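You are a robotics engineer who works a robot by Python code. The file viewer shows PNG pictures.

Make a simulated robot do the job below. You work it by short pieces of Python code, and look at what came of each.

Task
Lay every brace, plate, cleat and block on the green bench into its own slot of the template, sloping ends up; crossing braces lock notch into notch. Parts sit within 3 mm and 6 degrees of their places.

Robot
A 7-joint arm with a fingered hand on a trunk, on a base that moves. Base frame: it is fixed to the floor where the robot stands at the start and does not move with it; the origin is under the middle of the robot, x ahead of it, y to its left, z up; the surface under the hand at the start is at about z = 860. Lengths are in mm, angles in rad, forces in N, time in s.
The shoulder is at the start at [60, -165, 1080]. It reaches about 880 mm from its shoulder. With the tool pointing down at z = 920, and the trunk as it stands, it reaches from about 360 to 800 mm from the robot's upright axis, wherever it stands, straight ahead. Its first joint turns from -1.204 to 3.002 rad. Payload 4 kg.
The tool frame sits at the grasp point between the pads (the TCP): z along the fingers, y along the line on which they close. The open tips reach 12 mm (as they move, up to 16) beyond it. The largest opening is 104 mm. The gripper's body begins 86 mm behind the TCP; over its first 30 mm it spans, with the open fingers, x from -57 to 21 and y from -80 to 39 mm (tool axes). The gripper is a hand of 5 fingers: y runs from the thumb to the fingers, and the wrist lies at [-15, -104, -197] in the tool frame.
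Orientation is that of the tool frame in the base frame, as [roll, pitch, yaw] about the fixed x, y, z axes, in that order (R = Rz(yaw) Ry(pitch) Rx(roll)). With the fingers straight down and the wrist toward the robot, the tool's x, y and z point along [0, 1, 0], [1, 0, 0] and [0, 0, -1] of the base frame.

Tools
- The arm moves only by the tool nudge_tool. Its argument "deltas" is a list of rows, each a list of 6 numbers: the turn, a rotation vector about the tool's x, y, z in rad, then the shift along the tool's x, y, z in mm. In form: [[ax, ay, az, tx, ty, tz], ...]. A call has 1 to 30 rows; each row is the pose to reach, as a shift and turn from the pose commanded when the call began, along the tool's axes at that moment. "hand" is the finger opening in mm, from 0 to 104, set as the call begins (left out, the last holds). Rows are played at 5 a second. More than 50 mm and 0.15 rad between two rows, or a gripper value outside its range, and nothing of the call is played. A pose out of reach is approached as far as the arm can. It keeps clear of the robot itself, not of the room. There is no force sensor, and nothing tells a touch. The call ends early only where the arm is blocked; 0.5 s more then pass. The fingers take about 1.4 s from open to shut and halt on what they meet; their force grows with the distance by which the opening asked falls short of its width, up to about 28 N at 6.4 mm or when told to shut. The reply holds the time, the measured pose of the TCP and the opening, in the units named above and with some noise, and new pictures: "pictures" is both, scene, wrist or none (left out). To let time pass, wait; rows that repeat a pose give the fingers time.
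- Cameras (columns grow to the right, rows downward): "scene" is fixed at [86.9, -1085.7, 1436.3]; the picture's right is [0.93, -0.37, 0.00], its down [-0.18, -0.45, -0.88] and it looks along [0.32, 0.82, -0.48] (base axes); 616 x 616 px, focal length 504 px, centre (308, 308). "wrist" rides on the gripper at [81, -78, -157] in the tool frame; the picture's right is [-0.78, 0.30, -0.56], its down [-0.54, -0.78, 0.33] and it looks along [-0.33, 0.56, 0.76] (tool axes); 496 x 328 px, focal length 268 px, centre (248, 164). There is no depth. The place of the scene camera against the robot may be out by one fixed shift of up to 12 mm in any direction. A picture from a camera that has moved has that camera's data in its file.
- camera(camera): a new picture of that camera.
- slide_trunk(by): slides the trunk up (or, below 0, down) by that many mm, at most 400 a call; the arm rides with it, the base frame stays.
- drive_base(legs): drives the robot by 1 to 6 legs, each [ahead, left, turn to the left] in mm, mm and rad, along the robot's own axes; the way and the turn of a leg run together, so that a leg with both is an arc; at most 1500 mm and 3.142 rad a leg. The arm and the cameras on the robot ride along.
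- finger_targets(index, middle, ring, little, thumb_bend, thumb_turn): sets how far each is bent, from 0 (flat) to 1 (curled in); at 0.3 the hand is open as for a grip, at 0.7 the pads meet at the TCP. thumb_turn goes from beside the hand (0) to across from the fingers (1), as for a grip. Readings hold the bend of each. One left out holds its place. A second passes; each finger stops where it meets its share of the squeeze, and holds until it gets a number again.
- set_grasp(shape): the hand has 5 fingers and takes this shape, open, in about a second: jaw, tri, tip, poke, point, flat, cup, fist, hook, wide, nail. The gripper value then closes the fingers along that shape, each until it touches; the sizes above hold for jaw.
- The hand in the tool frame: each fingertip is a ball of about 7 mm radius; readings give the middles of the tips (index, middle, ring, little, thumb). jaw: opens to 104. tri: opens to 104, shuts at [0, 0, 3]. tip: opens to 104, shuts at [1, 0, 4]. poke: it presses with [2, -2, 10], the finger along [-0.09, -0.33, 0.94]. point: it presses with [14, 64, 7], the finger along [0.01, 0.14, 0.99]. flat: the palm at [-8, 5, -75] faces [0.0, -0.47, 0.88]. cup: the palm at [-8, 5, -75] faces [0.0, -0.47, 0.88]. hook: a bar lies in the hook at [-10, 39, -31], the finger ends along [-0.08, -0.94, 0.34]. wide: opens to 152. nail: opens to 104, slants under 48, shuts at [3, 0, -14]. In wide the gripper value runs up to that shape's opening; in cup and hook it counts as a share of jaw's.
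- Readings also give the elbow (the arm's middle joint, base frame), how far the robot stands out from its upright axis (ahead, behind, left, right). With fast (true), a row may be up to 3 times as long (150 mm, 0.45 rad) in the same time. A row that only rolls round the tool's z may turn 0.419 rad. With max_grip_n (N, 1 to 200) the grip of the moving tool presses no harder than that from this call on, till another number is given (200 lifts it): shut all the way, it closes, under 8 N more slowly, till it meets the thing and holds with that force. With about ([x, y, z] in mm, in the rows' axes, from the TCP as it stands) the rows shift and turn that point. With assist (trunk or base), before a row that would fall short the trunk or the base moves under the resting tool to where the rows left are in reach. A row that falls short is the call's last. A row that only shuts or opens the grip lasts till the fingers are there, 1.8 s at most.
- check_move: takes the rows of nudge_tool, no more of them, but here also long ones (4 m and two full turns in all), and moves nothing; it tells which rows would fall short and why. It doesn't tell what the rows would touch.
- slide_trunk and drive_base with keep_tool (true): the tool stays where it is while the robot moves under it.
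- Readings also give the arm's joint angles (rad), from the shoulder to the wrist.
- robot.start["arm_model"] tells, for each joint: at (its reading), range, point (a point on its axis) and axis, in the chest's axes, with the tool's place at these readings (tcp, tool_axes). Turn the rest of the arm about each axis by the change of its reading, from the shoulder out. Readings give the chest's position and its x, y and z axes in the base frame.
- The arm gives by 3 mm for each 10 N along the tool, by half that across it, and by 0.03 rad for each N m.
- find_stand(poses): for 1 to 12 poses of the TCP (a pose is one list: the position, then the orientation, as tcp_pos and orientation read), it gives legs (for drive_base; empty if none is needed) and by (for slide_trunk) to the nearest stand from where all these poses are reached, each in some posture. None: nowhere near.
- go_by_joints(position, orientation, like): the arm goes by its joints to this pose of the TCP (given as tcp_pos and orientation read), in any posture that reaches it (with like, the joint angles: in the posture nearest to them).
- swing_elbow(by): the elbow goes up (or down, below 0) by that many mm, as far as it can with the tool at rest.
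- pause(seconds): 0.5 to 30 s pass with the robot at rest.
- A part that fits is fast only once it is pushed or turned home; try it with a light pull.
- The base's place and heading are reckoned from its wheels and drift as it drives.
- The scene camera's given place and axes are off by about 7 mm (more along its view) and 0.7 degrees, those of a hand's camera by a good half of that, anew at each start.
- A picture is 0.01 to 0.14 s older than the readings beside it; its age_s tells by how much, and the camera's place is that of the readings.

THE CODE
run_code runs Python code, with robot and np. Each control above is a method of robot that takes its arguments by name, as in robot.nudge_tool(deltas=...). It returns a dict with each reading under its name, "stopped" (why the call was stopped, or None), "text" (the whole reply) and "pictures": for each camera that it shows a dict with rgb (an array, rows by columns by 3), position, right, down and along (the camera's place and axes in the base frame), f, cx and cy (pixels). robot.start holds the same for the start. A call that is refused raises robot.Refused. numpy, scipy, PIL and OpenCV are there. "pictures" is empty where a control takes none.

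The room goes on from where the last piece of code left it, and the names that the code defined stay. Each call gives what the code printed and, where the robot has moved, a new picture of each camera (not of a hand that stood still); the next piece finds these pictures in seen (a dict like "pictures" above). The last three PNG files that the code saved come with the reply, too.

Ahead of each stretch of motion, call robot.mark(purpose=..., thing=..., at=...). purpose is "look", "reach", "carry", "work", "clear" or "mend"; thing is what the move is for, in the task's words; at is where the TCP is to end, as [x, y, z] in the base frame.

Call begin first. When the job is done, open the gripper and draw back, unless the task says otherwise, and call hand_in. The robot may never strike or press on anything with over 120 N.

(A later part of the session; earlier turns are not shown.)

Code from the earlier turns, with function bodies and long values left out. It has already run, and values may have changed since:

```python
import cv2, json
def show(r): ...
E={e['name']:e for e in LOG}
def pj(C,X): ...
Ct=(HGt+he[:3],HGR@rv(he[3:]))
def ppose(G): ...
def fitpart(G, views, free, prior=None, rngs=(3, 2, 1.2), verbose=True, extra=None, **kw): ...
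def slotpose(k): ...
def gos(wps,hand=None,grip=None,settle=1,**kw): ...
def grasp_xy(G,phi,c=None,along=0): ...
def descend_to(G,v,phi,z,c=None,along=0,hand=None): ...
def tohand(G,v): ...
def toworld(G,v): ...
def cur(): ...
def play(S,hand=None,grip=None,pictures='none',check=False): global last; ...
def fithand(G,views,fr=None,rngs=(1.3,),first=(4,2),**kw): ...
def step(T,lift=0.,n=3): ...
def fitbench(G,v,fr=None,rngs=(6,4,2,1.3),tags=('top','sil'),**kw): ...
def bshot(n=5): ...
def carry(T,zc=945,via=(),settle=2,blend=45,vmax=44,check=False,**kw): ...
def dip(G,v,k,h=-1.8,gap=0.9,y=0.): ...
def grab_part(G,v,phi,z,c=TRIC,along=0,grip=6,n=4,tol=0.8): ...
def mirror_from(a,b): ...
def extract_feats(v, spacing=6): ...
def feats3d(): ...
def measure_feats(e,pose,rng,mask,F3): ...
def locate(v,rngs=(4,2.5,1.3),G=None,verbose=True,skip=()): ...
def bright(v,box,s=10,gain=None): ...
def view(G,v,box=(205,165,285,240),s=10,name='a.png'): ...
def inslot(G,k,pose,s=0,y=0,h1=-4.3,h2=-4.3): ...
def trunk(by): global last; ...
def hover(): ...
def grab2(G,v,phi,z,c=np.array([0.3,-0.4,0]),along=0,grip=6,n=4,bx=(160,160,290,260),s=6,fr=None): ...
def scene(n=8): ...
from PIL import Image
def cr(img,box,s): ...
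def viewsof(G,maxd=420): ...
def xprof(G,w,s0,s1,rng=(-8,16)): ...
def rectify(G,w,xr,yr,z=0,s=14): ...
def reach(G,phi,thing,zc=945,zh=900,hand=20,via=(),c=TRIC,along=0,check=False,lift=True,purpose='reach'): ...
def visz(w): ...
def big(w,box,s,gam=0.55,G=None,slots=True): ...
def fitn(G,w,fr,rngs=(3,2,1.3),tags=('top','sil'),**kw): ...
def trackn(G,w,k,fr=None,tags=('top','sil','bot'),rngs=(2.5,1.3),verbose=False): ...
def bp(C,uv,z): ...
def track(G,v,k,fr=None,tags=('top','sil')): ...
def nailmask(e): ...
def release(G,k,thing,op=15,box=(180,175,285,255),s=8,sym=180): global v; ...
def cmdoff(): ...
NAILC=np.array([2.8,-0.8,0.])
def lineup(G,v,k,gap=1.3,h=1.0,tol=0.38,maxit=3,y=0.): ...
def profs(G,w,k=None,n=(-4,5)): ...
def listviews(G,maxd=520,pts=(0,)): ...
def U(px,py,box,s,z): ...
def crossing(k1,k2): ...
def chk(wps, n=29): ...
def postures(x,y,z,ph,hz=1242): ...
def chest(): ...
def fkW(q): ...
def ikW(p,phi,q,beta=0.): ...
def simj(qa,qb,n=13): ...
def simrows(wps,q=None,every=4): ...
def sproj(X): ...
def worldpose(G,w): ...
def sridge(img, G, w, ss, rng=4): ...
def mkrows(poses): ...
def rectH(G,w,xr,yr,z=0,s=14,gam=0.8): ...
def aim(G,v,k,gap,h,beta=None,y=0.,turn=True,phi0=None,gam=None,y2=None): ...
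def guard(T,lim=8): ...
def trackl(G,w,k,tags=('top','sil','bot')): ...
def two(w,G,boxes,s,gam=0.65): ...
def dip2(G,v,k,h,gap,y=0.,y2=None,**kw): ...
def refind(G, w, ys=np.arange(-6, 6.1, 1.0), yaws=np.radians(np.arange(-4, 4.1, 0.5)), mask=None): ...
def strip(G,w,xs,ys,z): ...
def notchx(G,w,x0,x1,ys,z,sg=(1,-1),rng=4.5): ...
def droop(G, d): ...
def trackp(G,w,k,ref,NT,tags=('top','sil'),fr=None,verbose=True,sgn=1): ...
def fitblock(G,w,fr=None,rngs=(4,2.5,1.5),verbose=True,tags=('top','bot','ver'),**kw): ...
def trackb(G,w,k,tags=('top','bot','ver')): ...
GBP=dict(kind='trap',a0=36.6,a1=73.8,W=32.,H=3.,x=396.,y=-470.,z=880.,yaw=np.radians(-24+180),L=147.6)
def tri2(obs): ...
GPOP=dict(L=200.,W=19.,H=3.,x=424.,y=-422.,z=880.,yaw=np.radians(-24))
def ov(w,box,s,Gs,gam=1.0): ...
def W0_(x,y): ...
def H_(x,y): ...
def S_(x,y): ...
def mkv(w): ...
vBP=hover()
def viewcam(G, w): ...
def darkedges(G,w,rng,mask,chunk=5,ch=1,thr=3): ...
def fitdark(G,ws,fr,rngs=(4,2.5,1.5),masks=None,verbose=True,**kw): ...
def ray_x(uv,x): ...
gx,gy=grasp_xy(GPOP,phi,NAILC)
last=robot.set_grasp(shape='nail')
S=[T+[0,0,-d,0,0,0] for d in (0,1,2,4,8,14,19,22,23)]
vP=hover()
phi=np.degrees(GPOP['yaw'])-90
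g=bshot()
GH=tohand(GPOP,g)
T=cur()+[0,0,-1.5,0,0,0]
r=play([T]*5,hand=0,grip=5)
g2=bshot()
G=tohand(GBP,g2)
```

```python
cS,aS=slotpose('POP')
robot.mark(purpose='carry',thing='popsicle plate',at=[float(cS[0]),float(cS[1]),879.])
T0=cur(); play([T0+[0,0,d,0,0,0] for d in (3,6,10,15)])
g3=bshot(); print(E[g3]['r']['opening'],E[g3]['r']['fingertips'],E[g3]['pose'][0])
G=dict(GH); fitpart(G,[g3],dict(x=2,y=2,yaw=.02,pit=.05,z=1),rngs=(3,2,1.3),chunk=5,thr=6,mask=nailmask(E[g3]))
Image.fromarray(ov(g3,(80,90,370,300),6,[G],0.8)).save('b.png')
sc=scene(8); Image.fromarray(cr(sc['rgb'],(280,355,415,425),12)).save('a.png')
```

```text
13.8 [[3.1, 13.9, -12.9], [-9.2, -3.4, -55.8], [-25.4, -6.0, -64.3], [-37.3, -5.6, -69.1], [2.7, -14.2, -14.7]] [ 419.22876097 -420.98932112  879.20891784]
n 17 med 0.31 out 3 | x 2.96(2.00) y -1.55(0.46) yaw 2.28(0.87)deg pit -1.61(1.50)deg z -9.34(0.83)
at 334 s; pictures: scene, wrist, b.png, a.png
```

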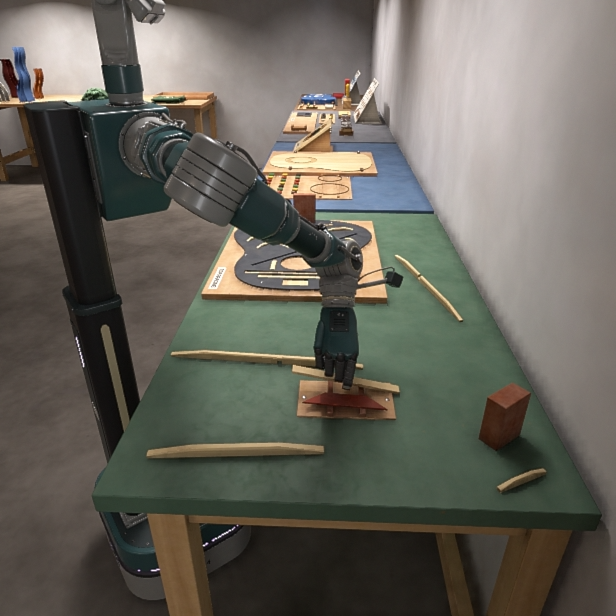

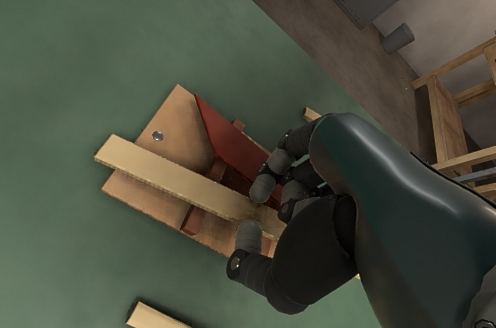

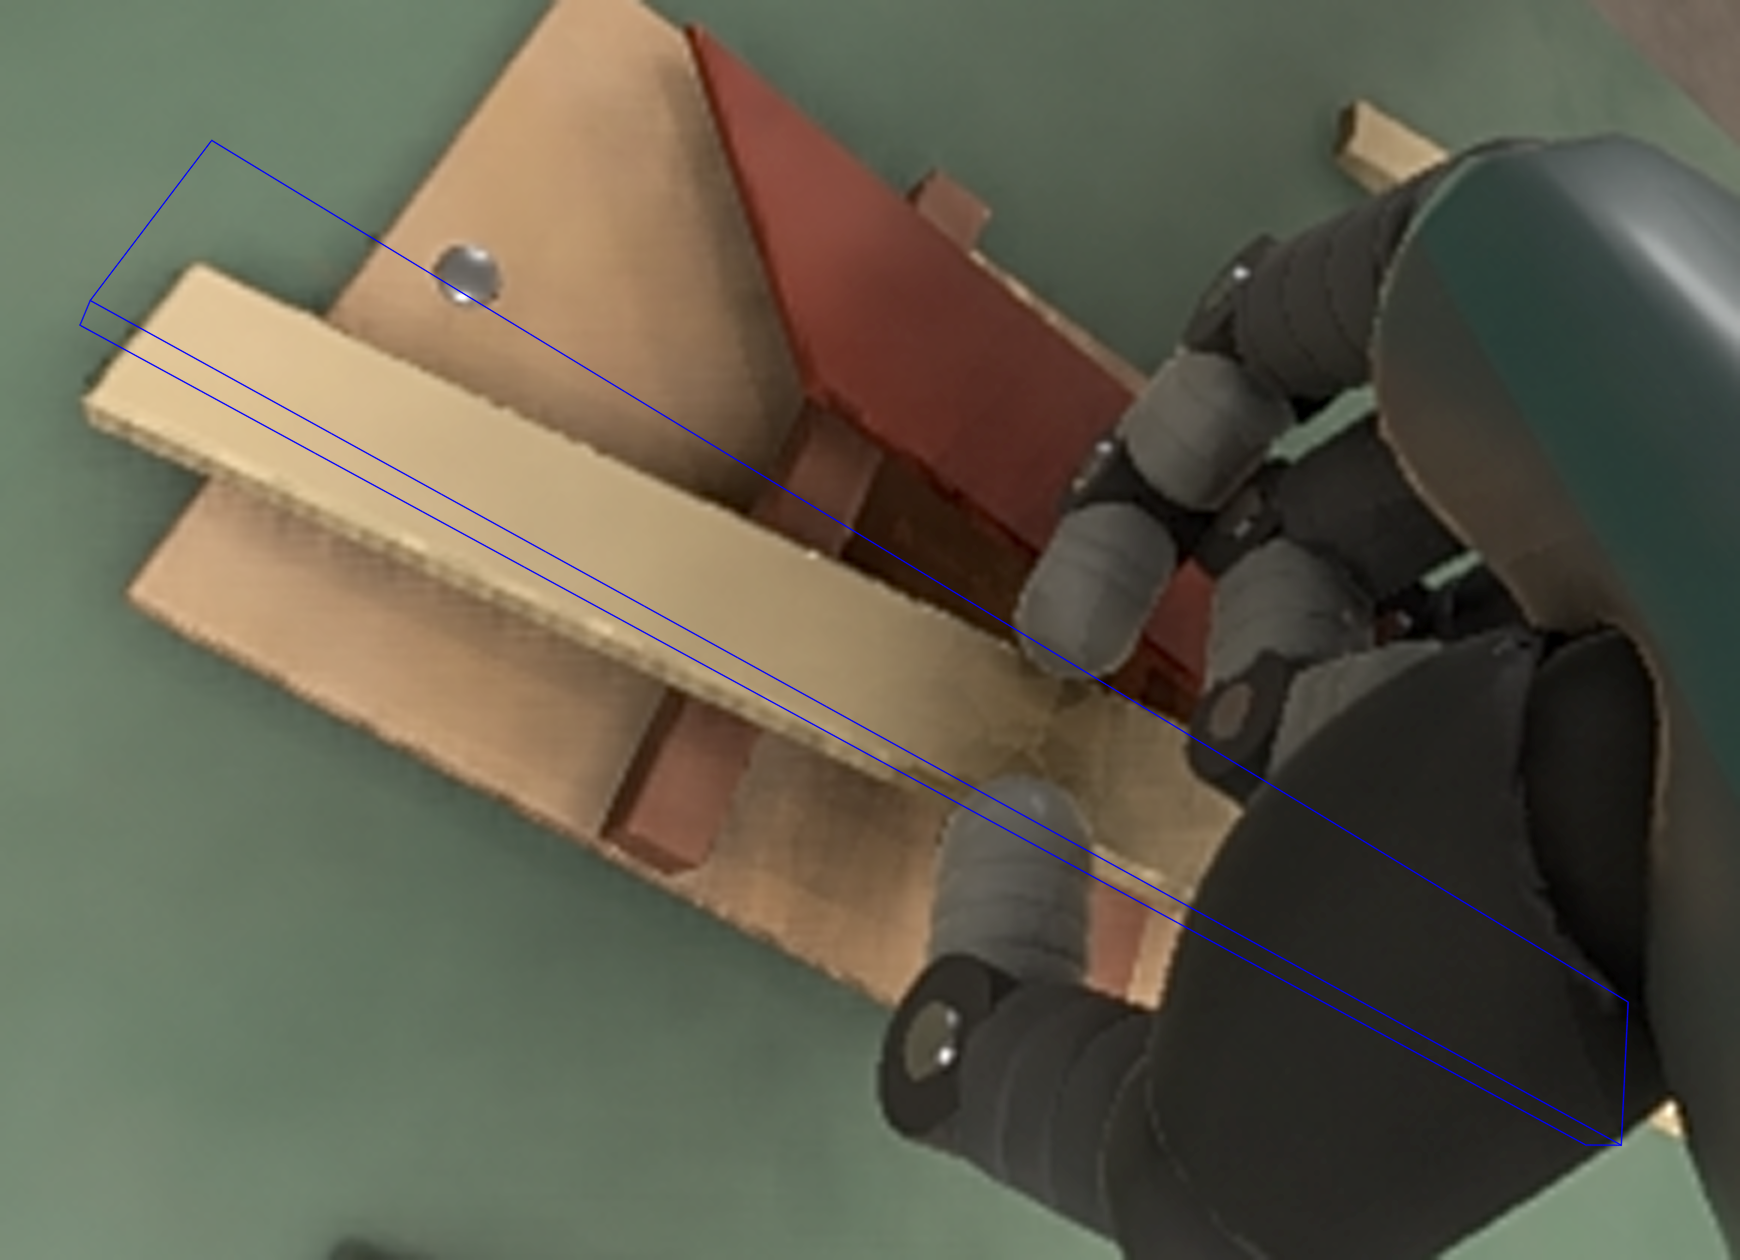

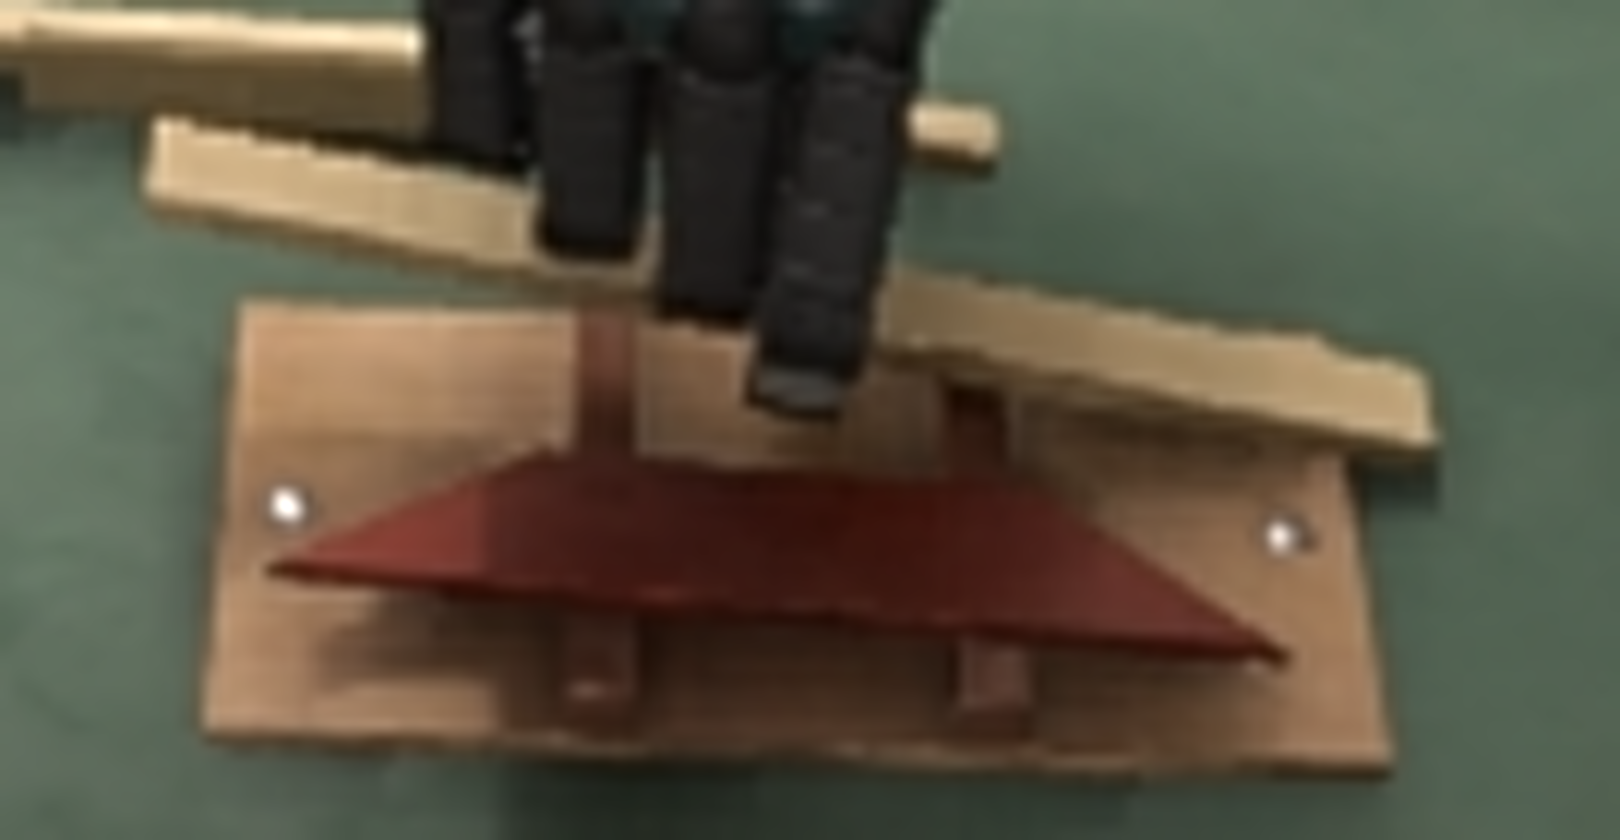

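```python
from scipy.optimize import least_squares
def corners(G):
    p,R=ppose(G); L,W,Hh=G['L']/2,G['W']/2,G['H']
    return {(sx,sy,sz):p+R@np.array([sx*L,sy*W,sz*Hh]) for sx in(-1,1) for sy in(-1,1) for sz in(0,1)}
print({k:np.round(pj(Ct,x),1) for k,x in corners(GH).items()})
G=dict(GH,L=199.2,W=18.8,H=5.2)
obs={(1,-1,1):(80+200/6,90+262/6),(1,1,1):(80+83/6,90+400/6),(-1,1,1):(80+1684/6,90+1133/6)}
def res(x):
    G.update(x=x[0],y=x[1],z=x[2],yaw=x[3],pit=x[4],rol=x[5]); c=corners(G)
    return np.r_[np.concatenate([pj(Ct,c[k])-np.array(u) for k,u in obs.items()]),(x[0]-3)/2,(x[1]+0.8)/1,(x[2]+6)/3,x[5]/0.1]
s=least_squares(res,[3,-1,-6,0,0.1,0]); print(np.round(s.x[:3],2),np.round(np.degrees(s.x[3:]),2),np.round(res(s.x),2))
mk=nailmask(E[g3]); fitpart(G,[g3],dict(x=2,y=2,yaw=.03,pit=.05,z=2,rol=.1),rngs=(3,2,1.3),chunk=5,thr=6,mask=mk)
Image.fromarray(ov(g3,(80,90,370,300),6,[G],0.8)).save('b.png')
Wd=toworld(G,g3); im=cr(sc['rgb'],(280,355,415,425),12).copy()
for k,x in corners(Wd).items():
    u=(sproj(x)-[280,355])*12; cv2.circle(im,tuple(map(int,u)),4,(0,0,255),-1)
Image.fromarray(im).save('a.png'); print({k:np.round(x,1) for k,x in corners(Wd).items() if k[2]==0})
```

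```text
{(-1, -1, 0): array([347.7, 260.2]), (-1, -1, 1): array([353.4, 259.7]), (-1, 1, 0): array([345.9, 283.8]), (-1, 1, 1): array([351.8, 283.8]), (1, -1, 0): array([116. , 116.3]), (1, -1, 1): array([117.9, 111.7]), (1, 1, 0): array([ 95.9, 140.9]), (1, 1, 1): array([ 97.4, 136.7])}
[ 0.51 -0.59 -2.45] [2.6  6.99 3.71] [-1.01 -0.75  0.59  0.38  0.23  0.21 -1.24  0.21  1.18  0.65]
n 96 med 0.07 out 4 | x 3.60(0.28) y 1.09(0.28) yaw -0.08(0.27)deg pit 14.63(0.56)deg z -1.67(0.58) rol -1.95(0.50)deg
{(-1, -1, 0): array([ 330.1, -393.4,  906.3]), (-1, 1, 0): array([ 337.5, -376.1,  905.7]), (1, -1, 0): array([ 506.7, -470.7,  856.1]), (1, 1, 0): array([ 514.1, -453.5,  855.5])}
at 334 s; pictures: b.png, a.png
```

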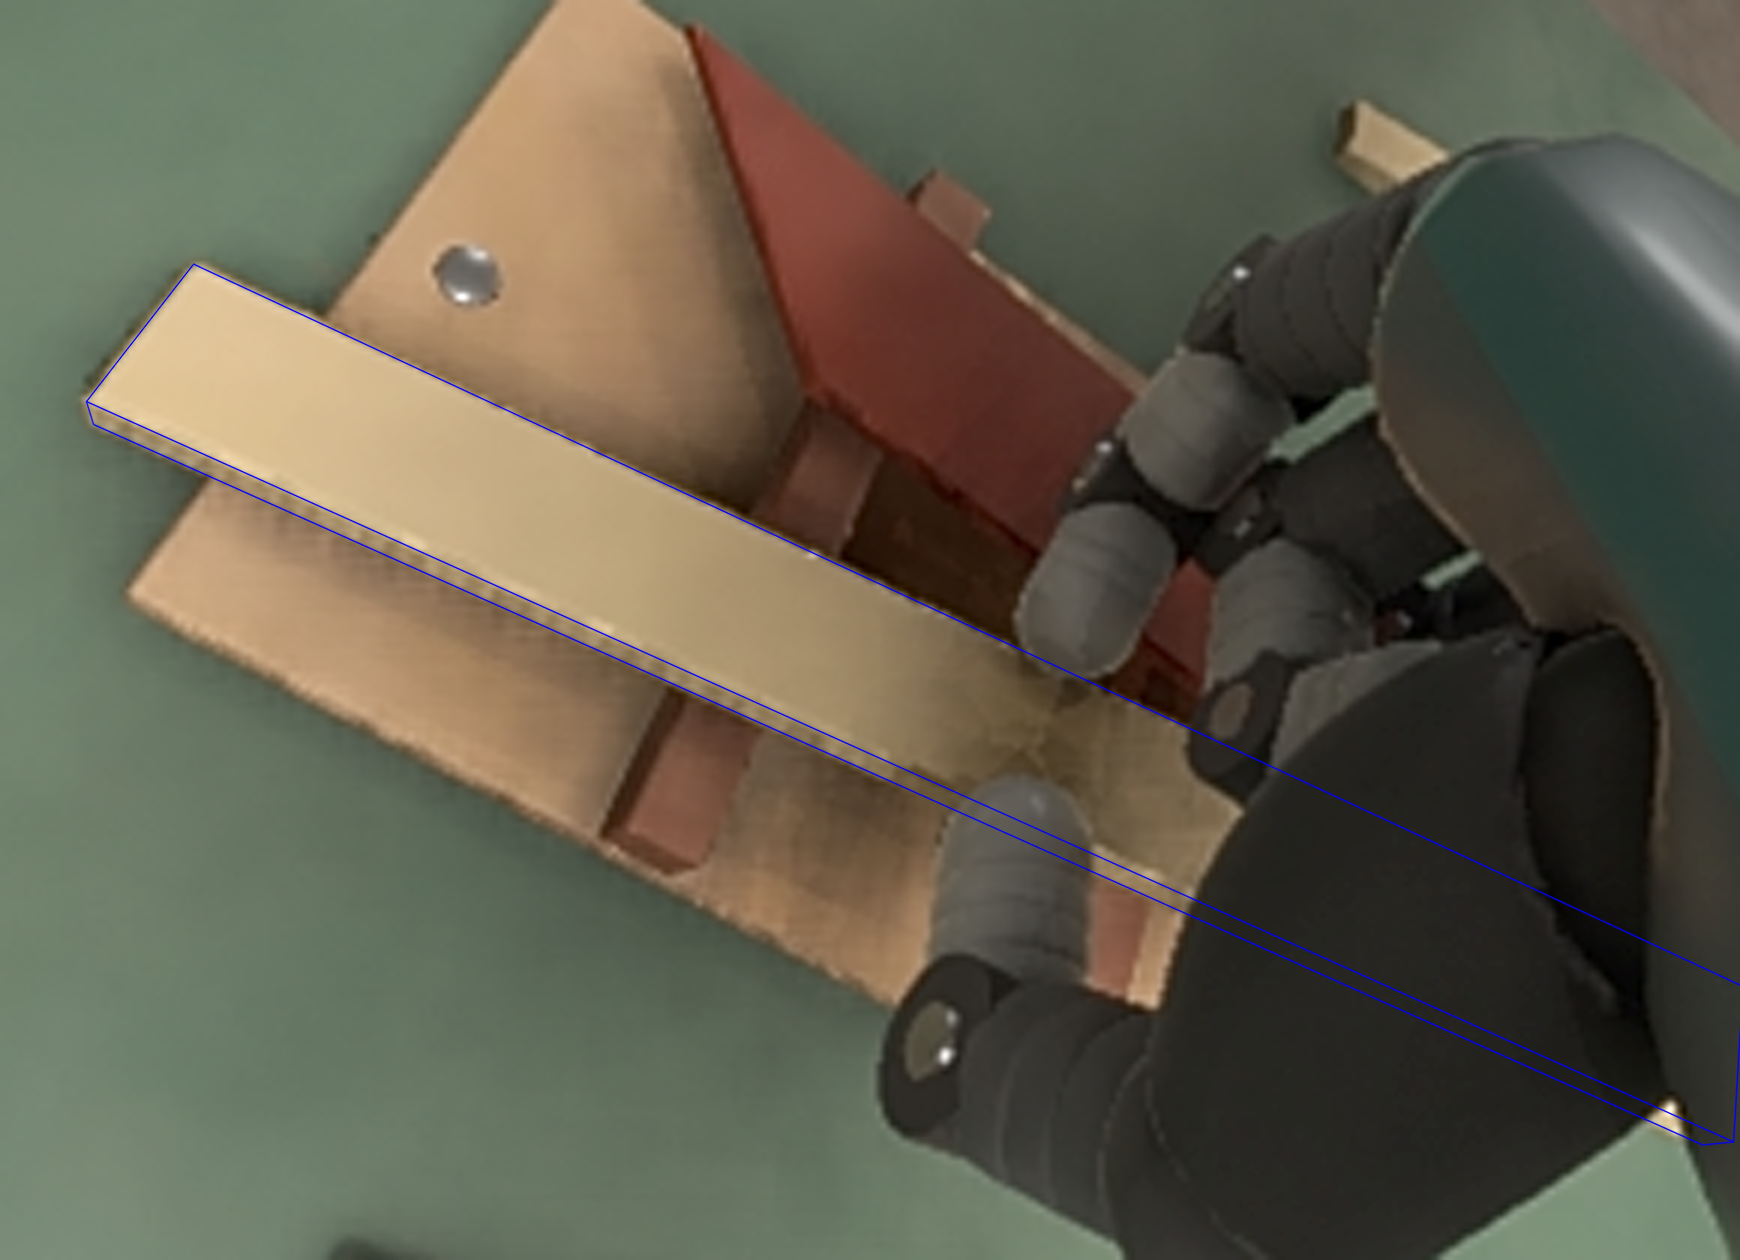

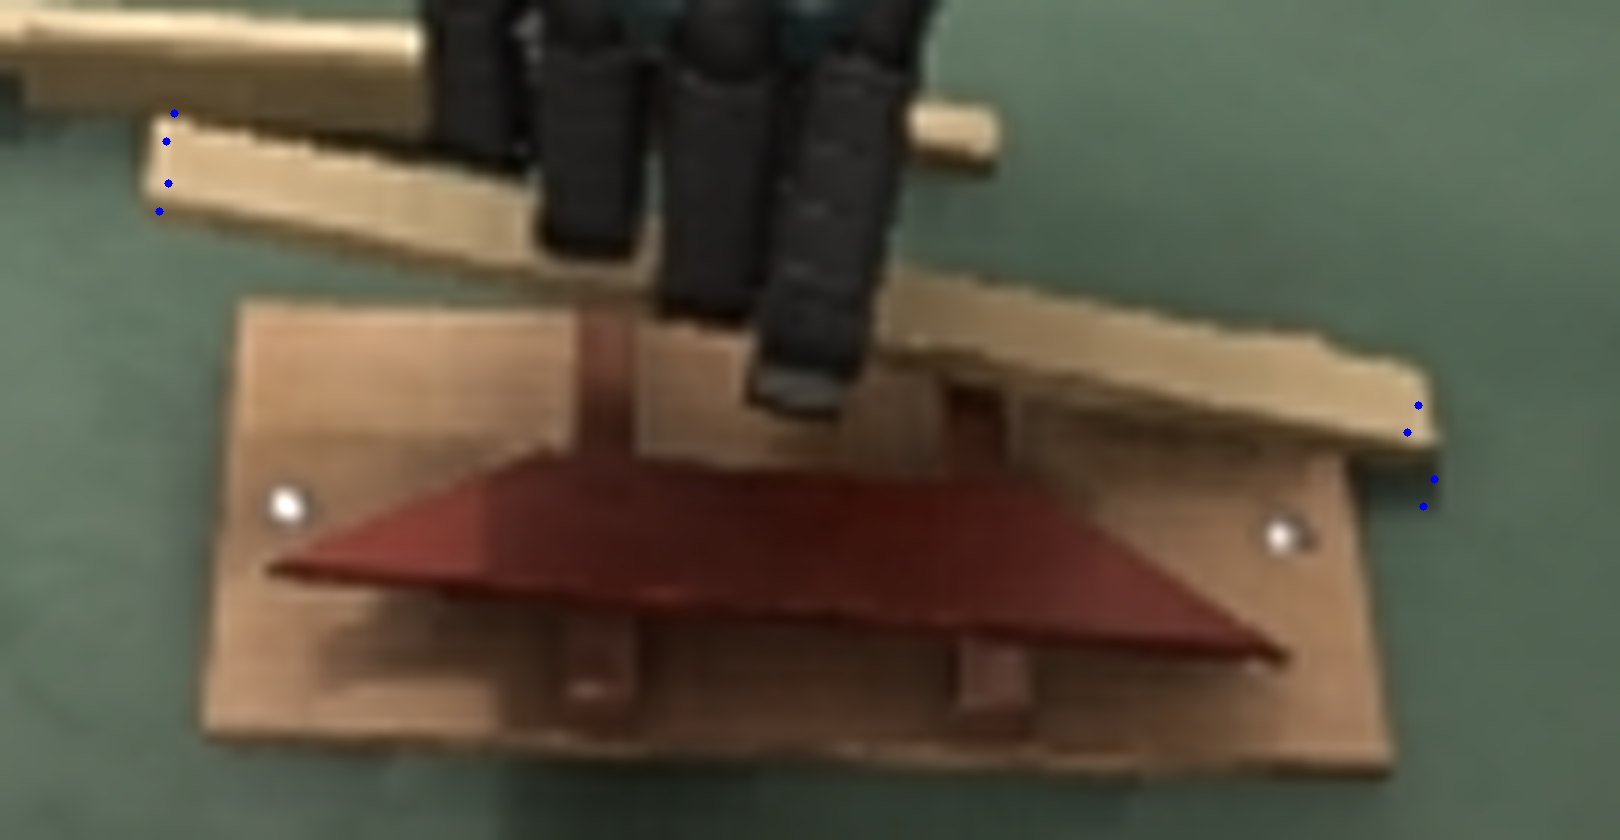

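```python
T0=cur(); play([T0+[0,0,d,0,0,0] for d in (3,8,14,20,25)])
g4=bshot(); print(E[g4]['r']['opening'],E[g4]['r']['fingertips'],E[g4]['pose'][0])
G.update(pit=np.radians(11.5),yaw=np.radians(1.),z=-4,y=0.2,x=2.5,rol=0.)
Image.fromarray(np.vstack([cr(E[w]['pic']['rgb'],(60,110,380,310),4) for w in(g3,g4)])).save('b.png')
sc=scene(8); Image.fromarray(cr(sc['rgb'],(280,345,415,415),12)).save('a.png')
```

```text
11.7 [[3.8, 11.6, -13.4], [-9.2, -3.4, -55.8], [-24.7, -5.2, -63.4], [-36.9, -6.2, -70.0], [2.7, -14.2, -14.7]] [ 417.16843339 -422.14141893  904.64108434]
at 335 s; pictures: scene, wrist, b.png, a.png
```

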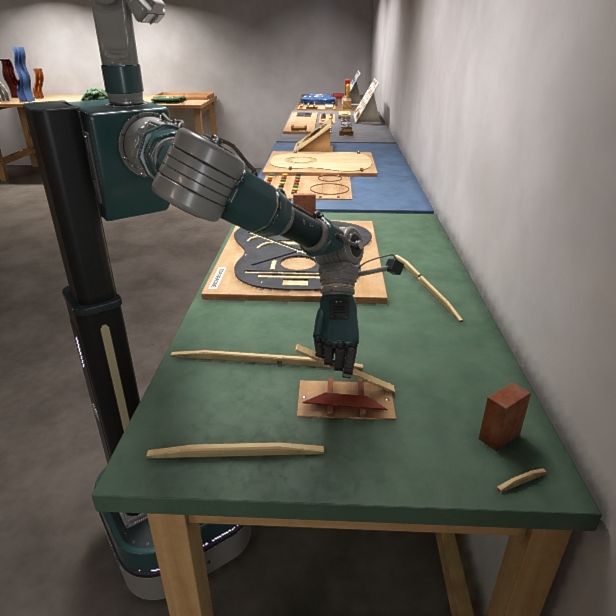

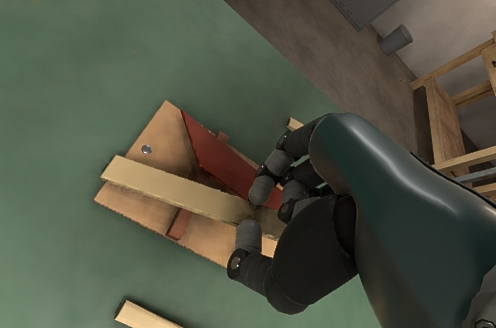

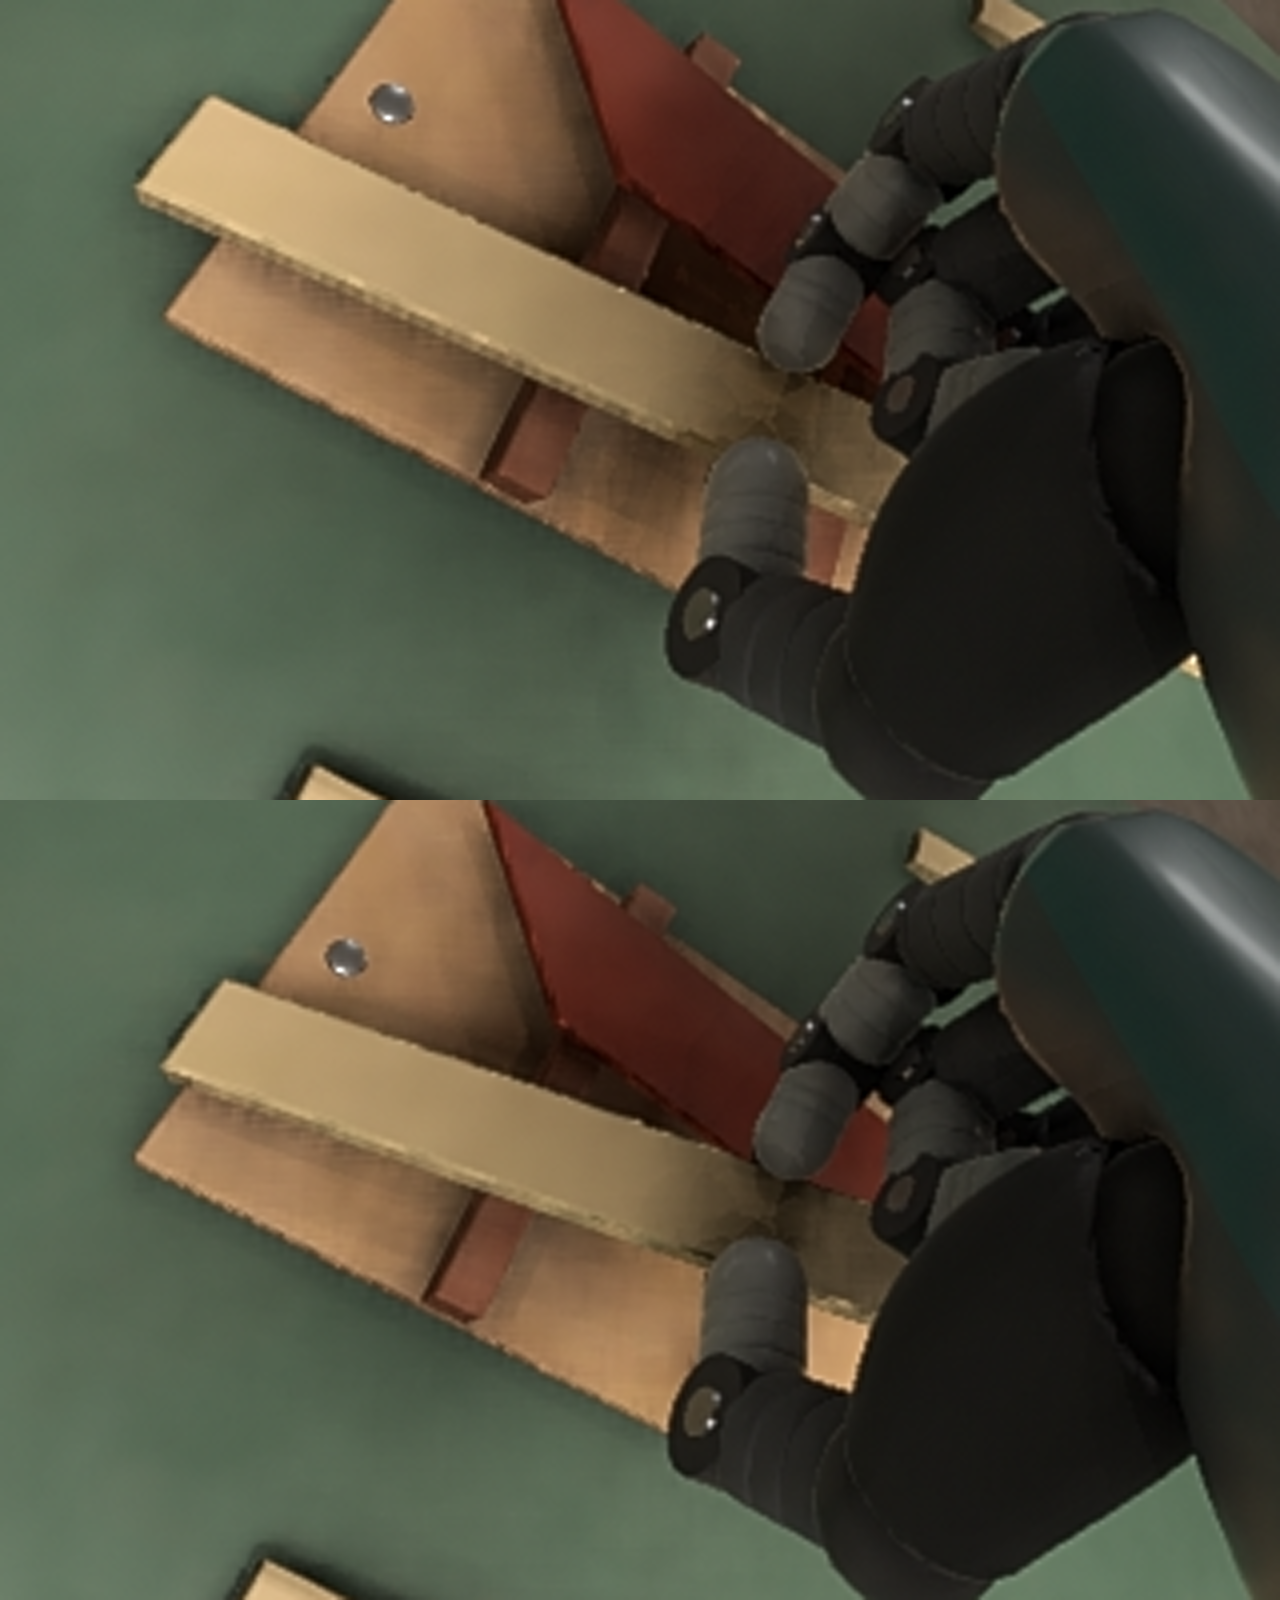

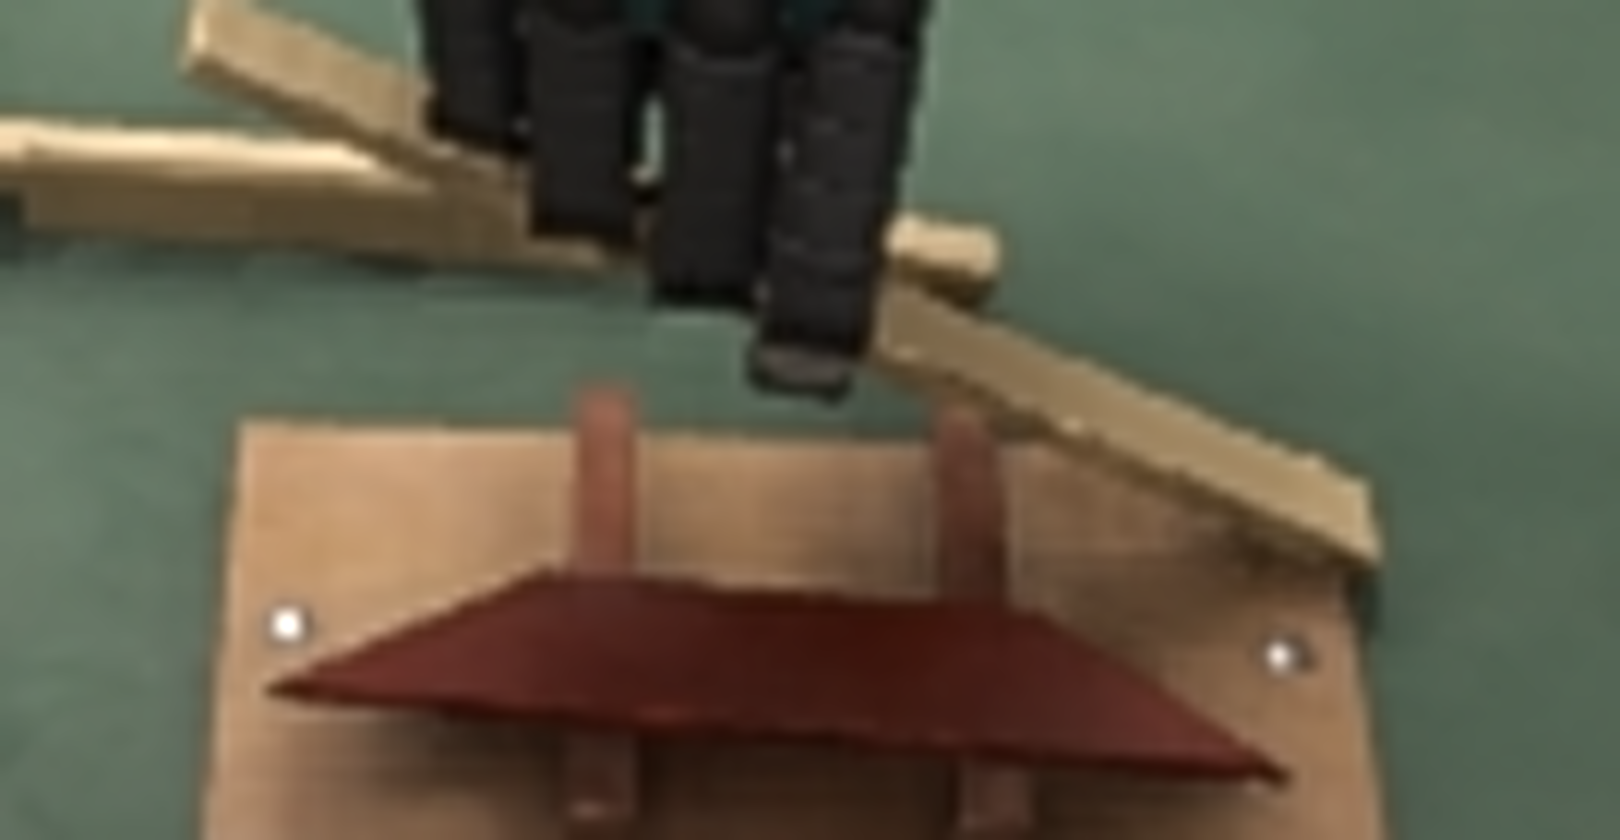

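```python
T0=cur(); robot.mark(purpose='mend',thing='popsicle plate',at=[float(T0[0]),float(T0[1]),870.])
play([T0+[0,0,-d,0,0,0] for d in (5,13,21,28,32,34)])
g5=bshot(); print(E[g5]['r']['opening'],E[g5]['r']['fingertips'],E[g5]['pose'][0])
Image.fromarray(cr(E[g5]['pic']['rgb'],(60,70,380,310),5)).save('b.png')
sc=scene(8); Image.fromarray(cr(sc['rgb'],(280,355,415,425),12)).save('a.png')
```

```text
4.2 [[4.4, 7.0, -13.9], [-8.6, -3.8, -49.0], [-25.1, -6.8, -55.3], [-35.3, -7.2, -62.3], [2.9, -9.8, -14.5]] [ 417.76172691 -421.91263004  871.04516354]
at 337 s; pictures: scene, wrist, b.png, a.png
```

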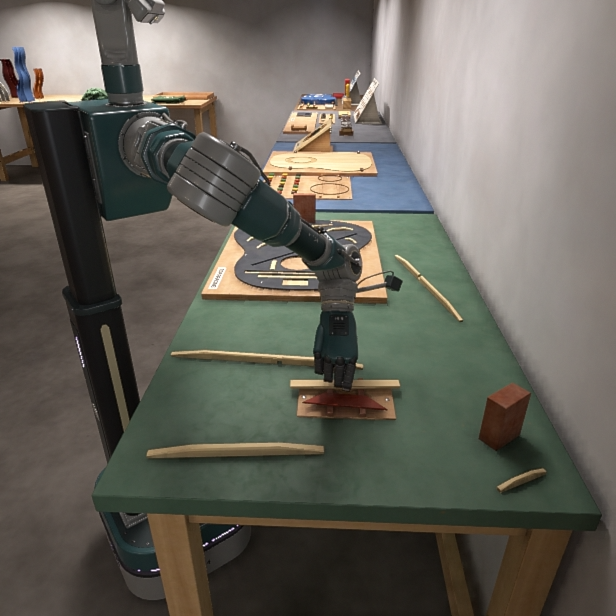

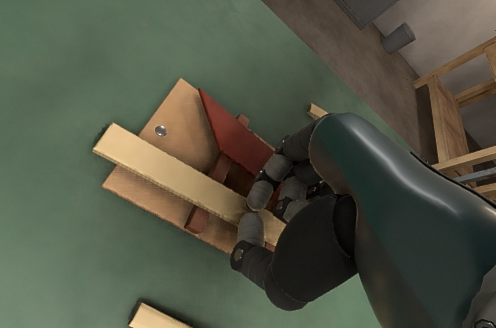

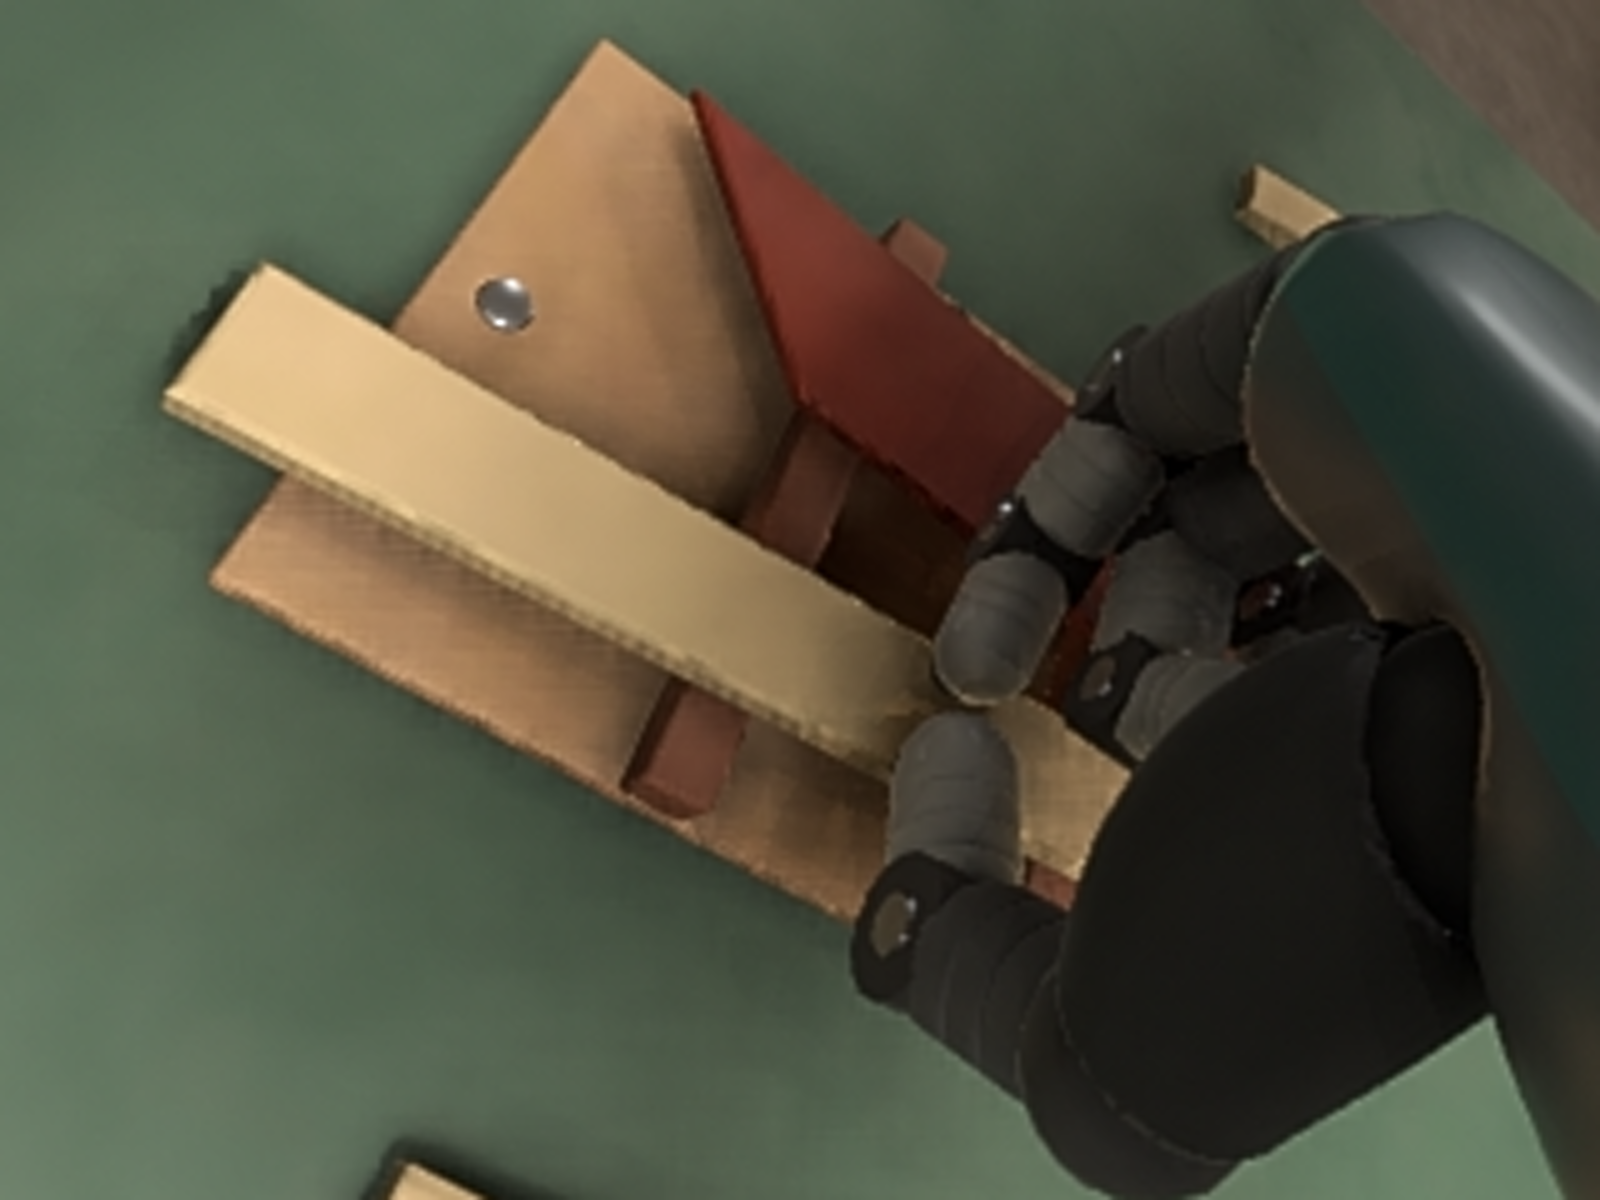

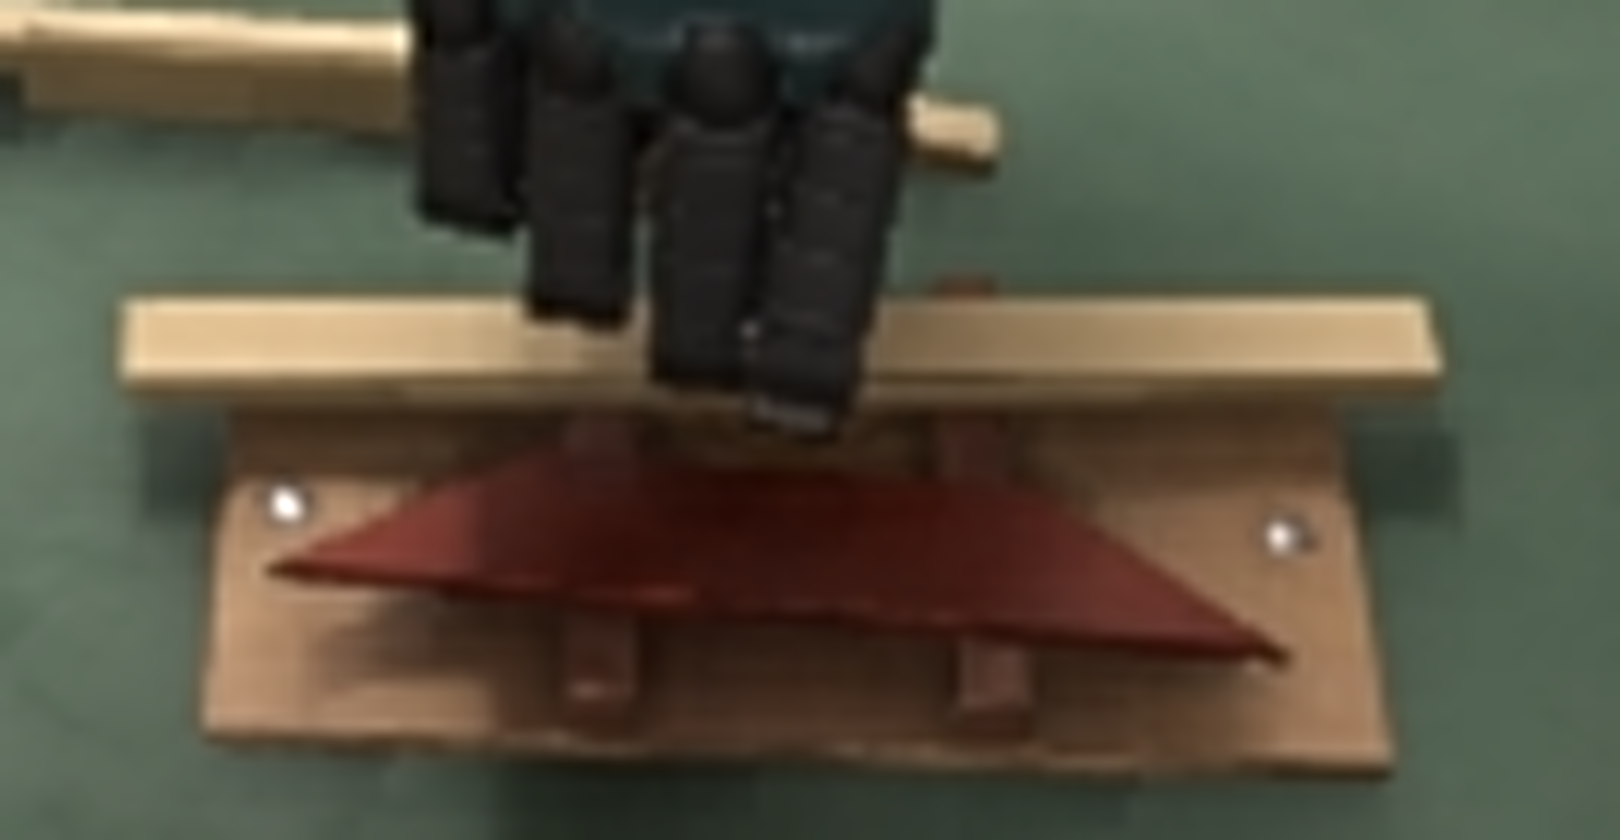

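```python
print([k for k in E if k[0] in 'gh'][-14:])
def leftmask(w,xm):
    m=np.ones((328,496),np.uint8); m[:3]=0; m[:,:3]=0; m[-3:]=0; m[:,xm:]=0; return m
mks={'h113':leftmask('h113',196),'g114':leftmask('g114',200),'g115':leftmask('g115',200),'g116':leftmask('g116',200),vBP:mkv(vBP),'g124':mkv('g124')}
for k in('g114','g115','g116'): mks[k][178:,180:]=0
G0=dict(GBP,x=399.8,y=-465.9,yaw=np.radians(155.2),z=873.7,H=3.)
for ws in (['h113',vBP],['g114','g124'],['g116',vBP],['h113','g114','g115','g116',vBP,'g124']):
    G=dict(G0); fitdark(G,ws,dict(x=3,y=3,yaw=.03,z=3,H=1,W=1),masks=mks,rngs=(2.5,1.5)); print(ws,'mid',round(G['z']+G['H']/2,2))
G0=dict(GPOP,x=421.6,y=-422.,yaw=np.radians(-23.95),z=874.5,H=5.2,L=199.2,W=18.8)
for ws in (['h113',vBP],['g114','g124'],['g116',vP],['h113','g114','g115','g116',vBP,'g124',vP]):
    G=dict(G0); fitpart(G,ws,dict(x=3,y=3,yaw=.03,z=3,H=1,W=1,L=1),rngs=(2.5,1.5),chunk=5,thr=6); print(ws,'top',round(G['z']+G['H'],2))
```

```text
['h113', 'g114', 'g115', 'g116', 'h123', 'g124', 'g125', 'g126', 'h127', 'g128', 'g129', 'g130', 'g131', 'g132']
n 56 med 0.10 sides [ 8  8 27 13] x 400.43(0.11) y -465.92(0.06) yaw 155.25(0.08) z 875.11(0.24) H 1.85(0.25) W 32.43(0.12)
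['h113', 'h123'] mid 876.03
n 48 med 0.09 sides [ 6  6 22 14] x 400.11(0.10) y -464.91(0.05) yaw 155.28(0.09) z 875.86(0.22) H 2.13(0.21) W 32.09(0.11)
['g114', 'g124'] mid 876.92
n 51 med 0.07 sides [ 8  7 23 13] x 399.92(0.11) y -465.66(0.06) yaw 155.23(0.09) z 874.29(0.27) H 3.13(0.25) W 32.02(0.12)
['g116', 'h123'] mid 875.86
n 128 med 0.27 sides [15 28 58 27] x 400.16(0.09) y -465.38(0.05) yaw 155.35(0.08) z 875.49(0.22) H 2.27(0.22) W 32.13(0.11)
['h113', 'g114', 'g115', 'g116', 'h123', 'g124'] mid 876.62
n 127 med 0.13 out 12 | x 421.67(0.06) y -422.13(0.03) yaw -23.95(0.03)deg z 874.41(0.20) H 5.31(0.21) W 18.84(0.03) L 198.83(0.13)
['h113', 'h123'] top 879.71
n 140 med 0.09 out 3 | x 421.06(0.05) y -421.43(0.03) yaw -23.98(0.03)deg z 875.58(0.15) H 5.16(0.15) W 18.63(0.03) L 198.65(0.11)
['g114', 'g124'] top 880.74
n 151 med 0.08 out 9 | x 421.03(0.06) y -421.98(0.03) yaw -23.81(0.03)deg z 875.12(0.12) H 4.35(0.11) W 18.75(0.04) L 199.99(0.12)
['g116', 'h127'] top 879.47
n 489 med 0.24 out 134 | x 421.26(0.04) y -421.75(0.02) yaw -23.94(0.02)deg z 875.74(0.08) H 4.23(0.08) W 18.76(0.02) L 199.68(0.08)
['h113', 'g114', 'g115', 'g116', 'h123', 'g124', 'h127'] top 879.97
at 337 s; pictures: none, as the robot has not moved
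```

```python
GPOP.update(L=199.2,W=18.8,H=5.1,z=874.4,x=420.,y=-421.5,yaw=np.radians(-21.8))
fitpart(GPOP,[g5],dict(x=3,y=3,yaw=.04),rngs=(5,3,2,1.3),chunk=5,thr=6,mask=nailmask(E[g5]))
phi=np.degrees(GPOP['yaw'])-90; gx,gy=grasp_xy(GPOP,phi,np.array([0,-0.4,0])); print(phi,gx,gy)
robot.mark(purpose='mend',thing='popsicle plate',at=[float(gx),float(gy),879.])
T0=cur(); gos([(T0[0],T0[1],884,T0[3]),(gx,gy,903,phi,0,-2)],settle=0,vstart=6,acc=12)
last=robot.set_grasp(shape='tri'); print(last['opening'])
T=cur(); r=play([T+[0,0,-d,0,0,0] for d in (0,1,2,4,6,8)],hand=26); show(r)
vP=hover(); print(E[vP]['r']['fingertips'])
fitpart(GPOP,[vP],dict(x=3,y=3,yaw=.03),rngs=(3,2,1.3),chunk=5,thr=6,mask=mkv(vP))
Image.fromarray(ov(vP,(20,90,380,328),5,[GBP,GPOP],0.8)).save('b.png')
```

```text
n 94 med 0.14 out 8 | x 420.09(0.04) y -421.50(0.05) yaw -20.97(0.04)deg
-110.97272588069816 419.9456192510081 -421.878365472494
t 337.7 tcp [ 419.5 -420.9  901.8] phi -110.79 z-ax [-0.014 -0.031 -0.999] open 0.0 stopped None
  q [1.134, 1.88, -1.744, 2.068, 0.953, -1.541, 2.55] elbow [198.5, -413.8, 1274.6] chest [94.9, 68.2, 1242.7]
94.2
t 342.0 tcp [ 419.4 -421.7  894. ] phi -110.79 z-ax [-0.014 -0.031 -0.999] open 25.1 stopped None
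  q [1.126, 1.864, -1.758, 2.054, 0.948, -1.524, 2.564] elbow [203.3, -412.5, 1273.9] chest [94.9, 68.2, 1242.8]
offset [-1.1  0.8 -0.6]
[[9.2, 19.7, 4.2], [-9.0, 19.6, 3.9], [-24.3, -6.8, -55.1], [-36.3, -7.4, -61.0], [0.6, -21.2, 2.8]]
n 94 med 0.17 out 2 | x 420.26(0.04) y -421.16(0.04) yaw -21.09(0.04)deg
at 342 s; pictures: scene, wrist, b.png
```

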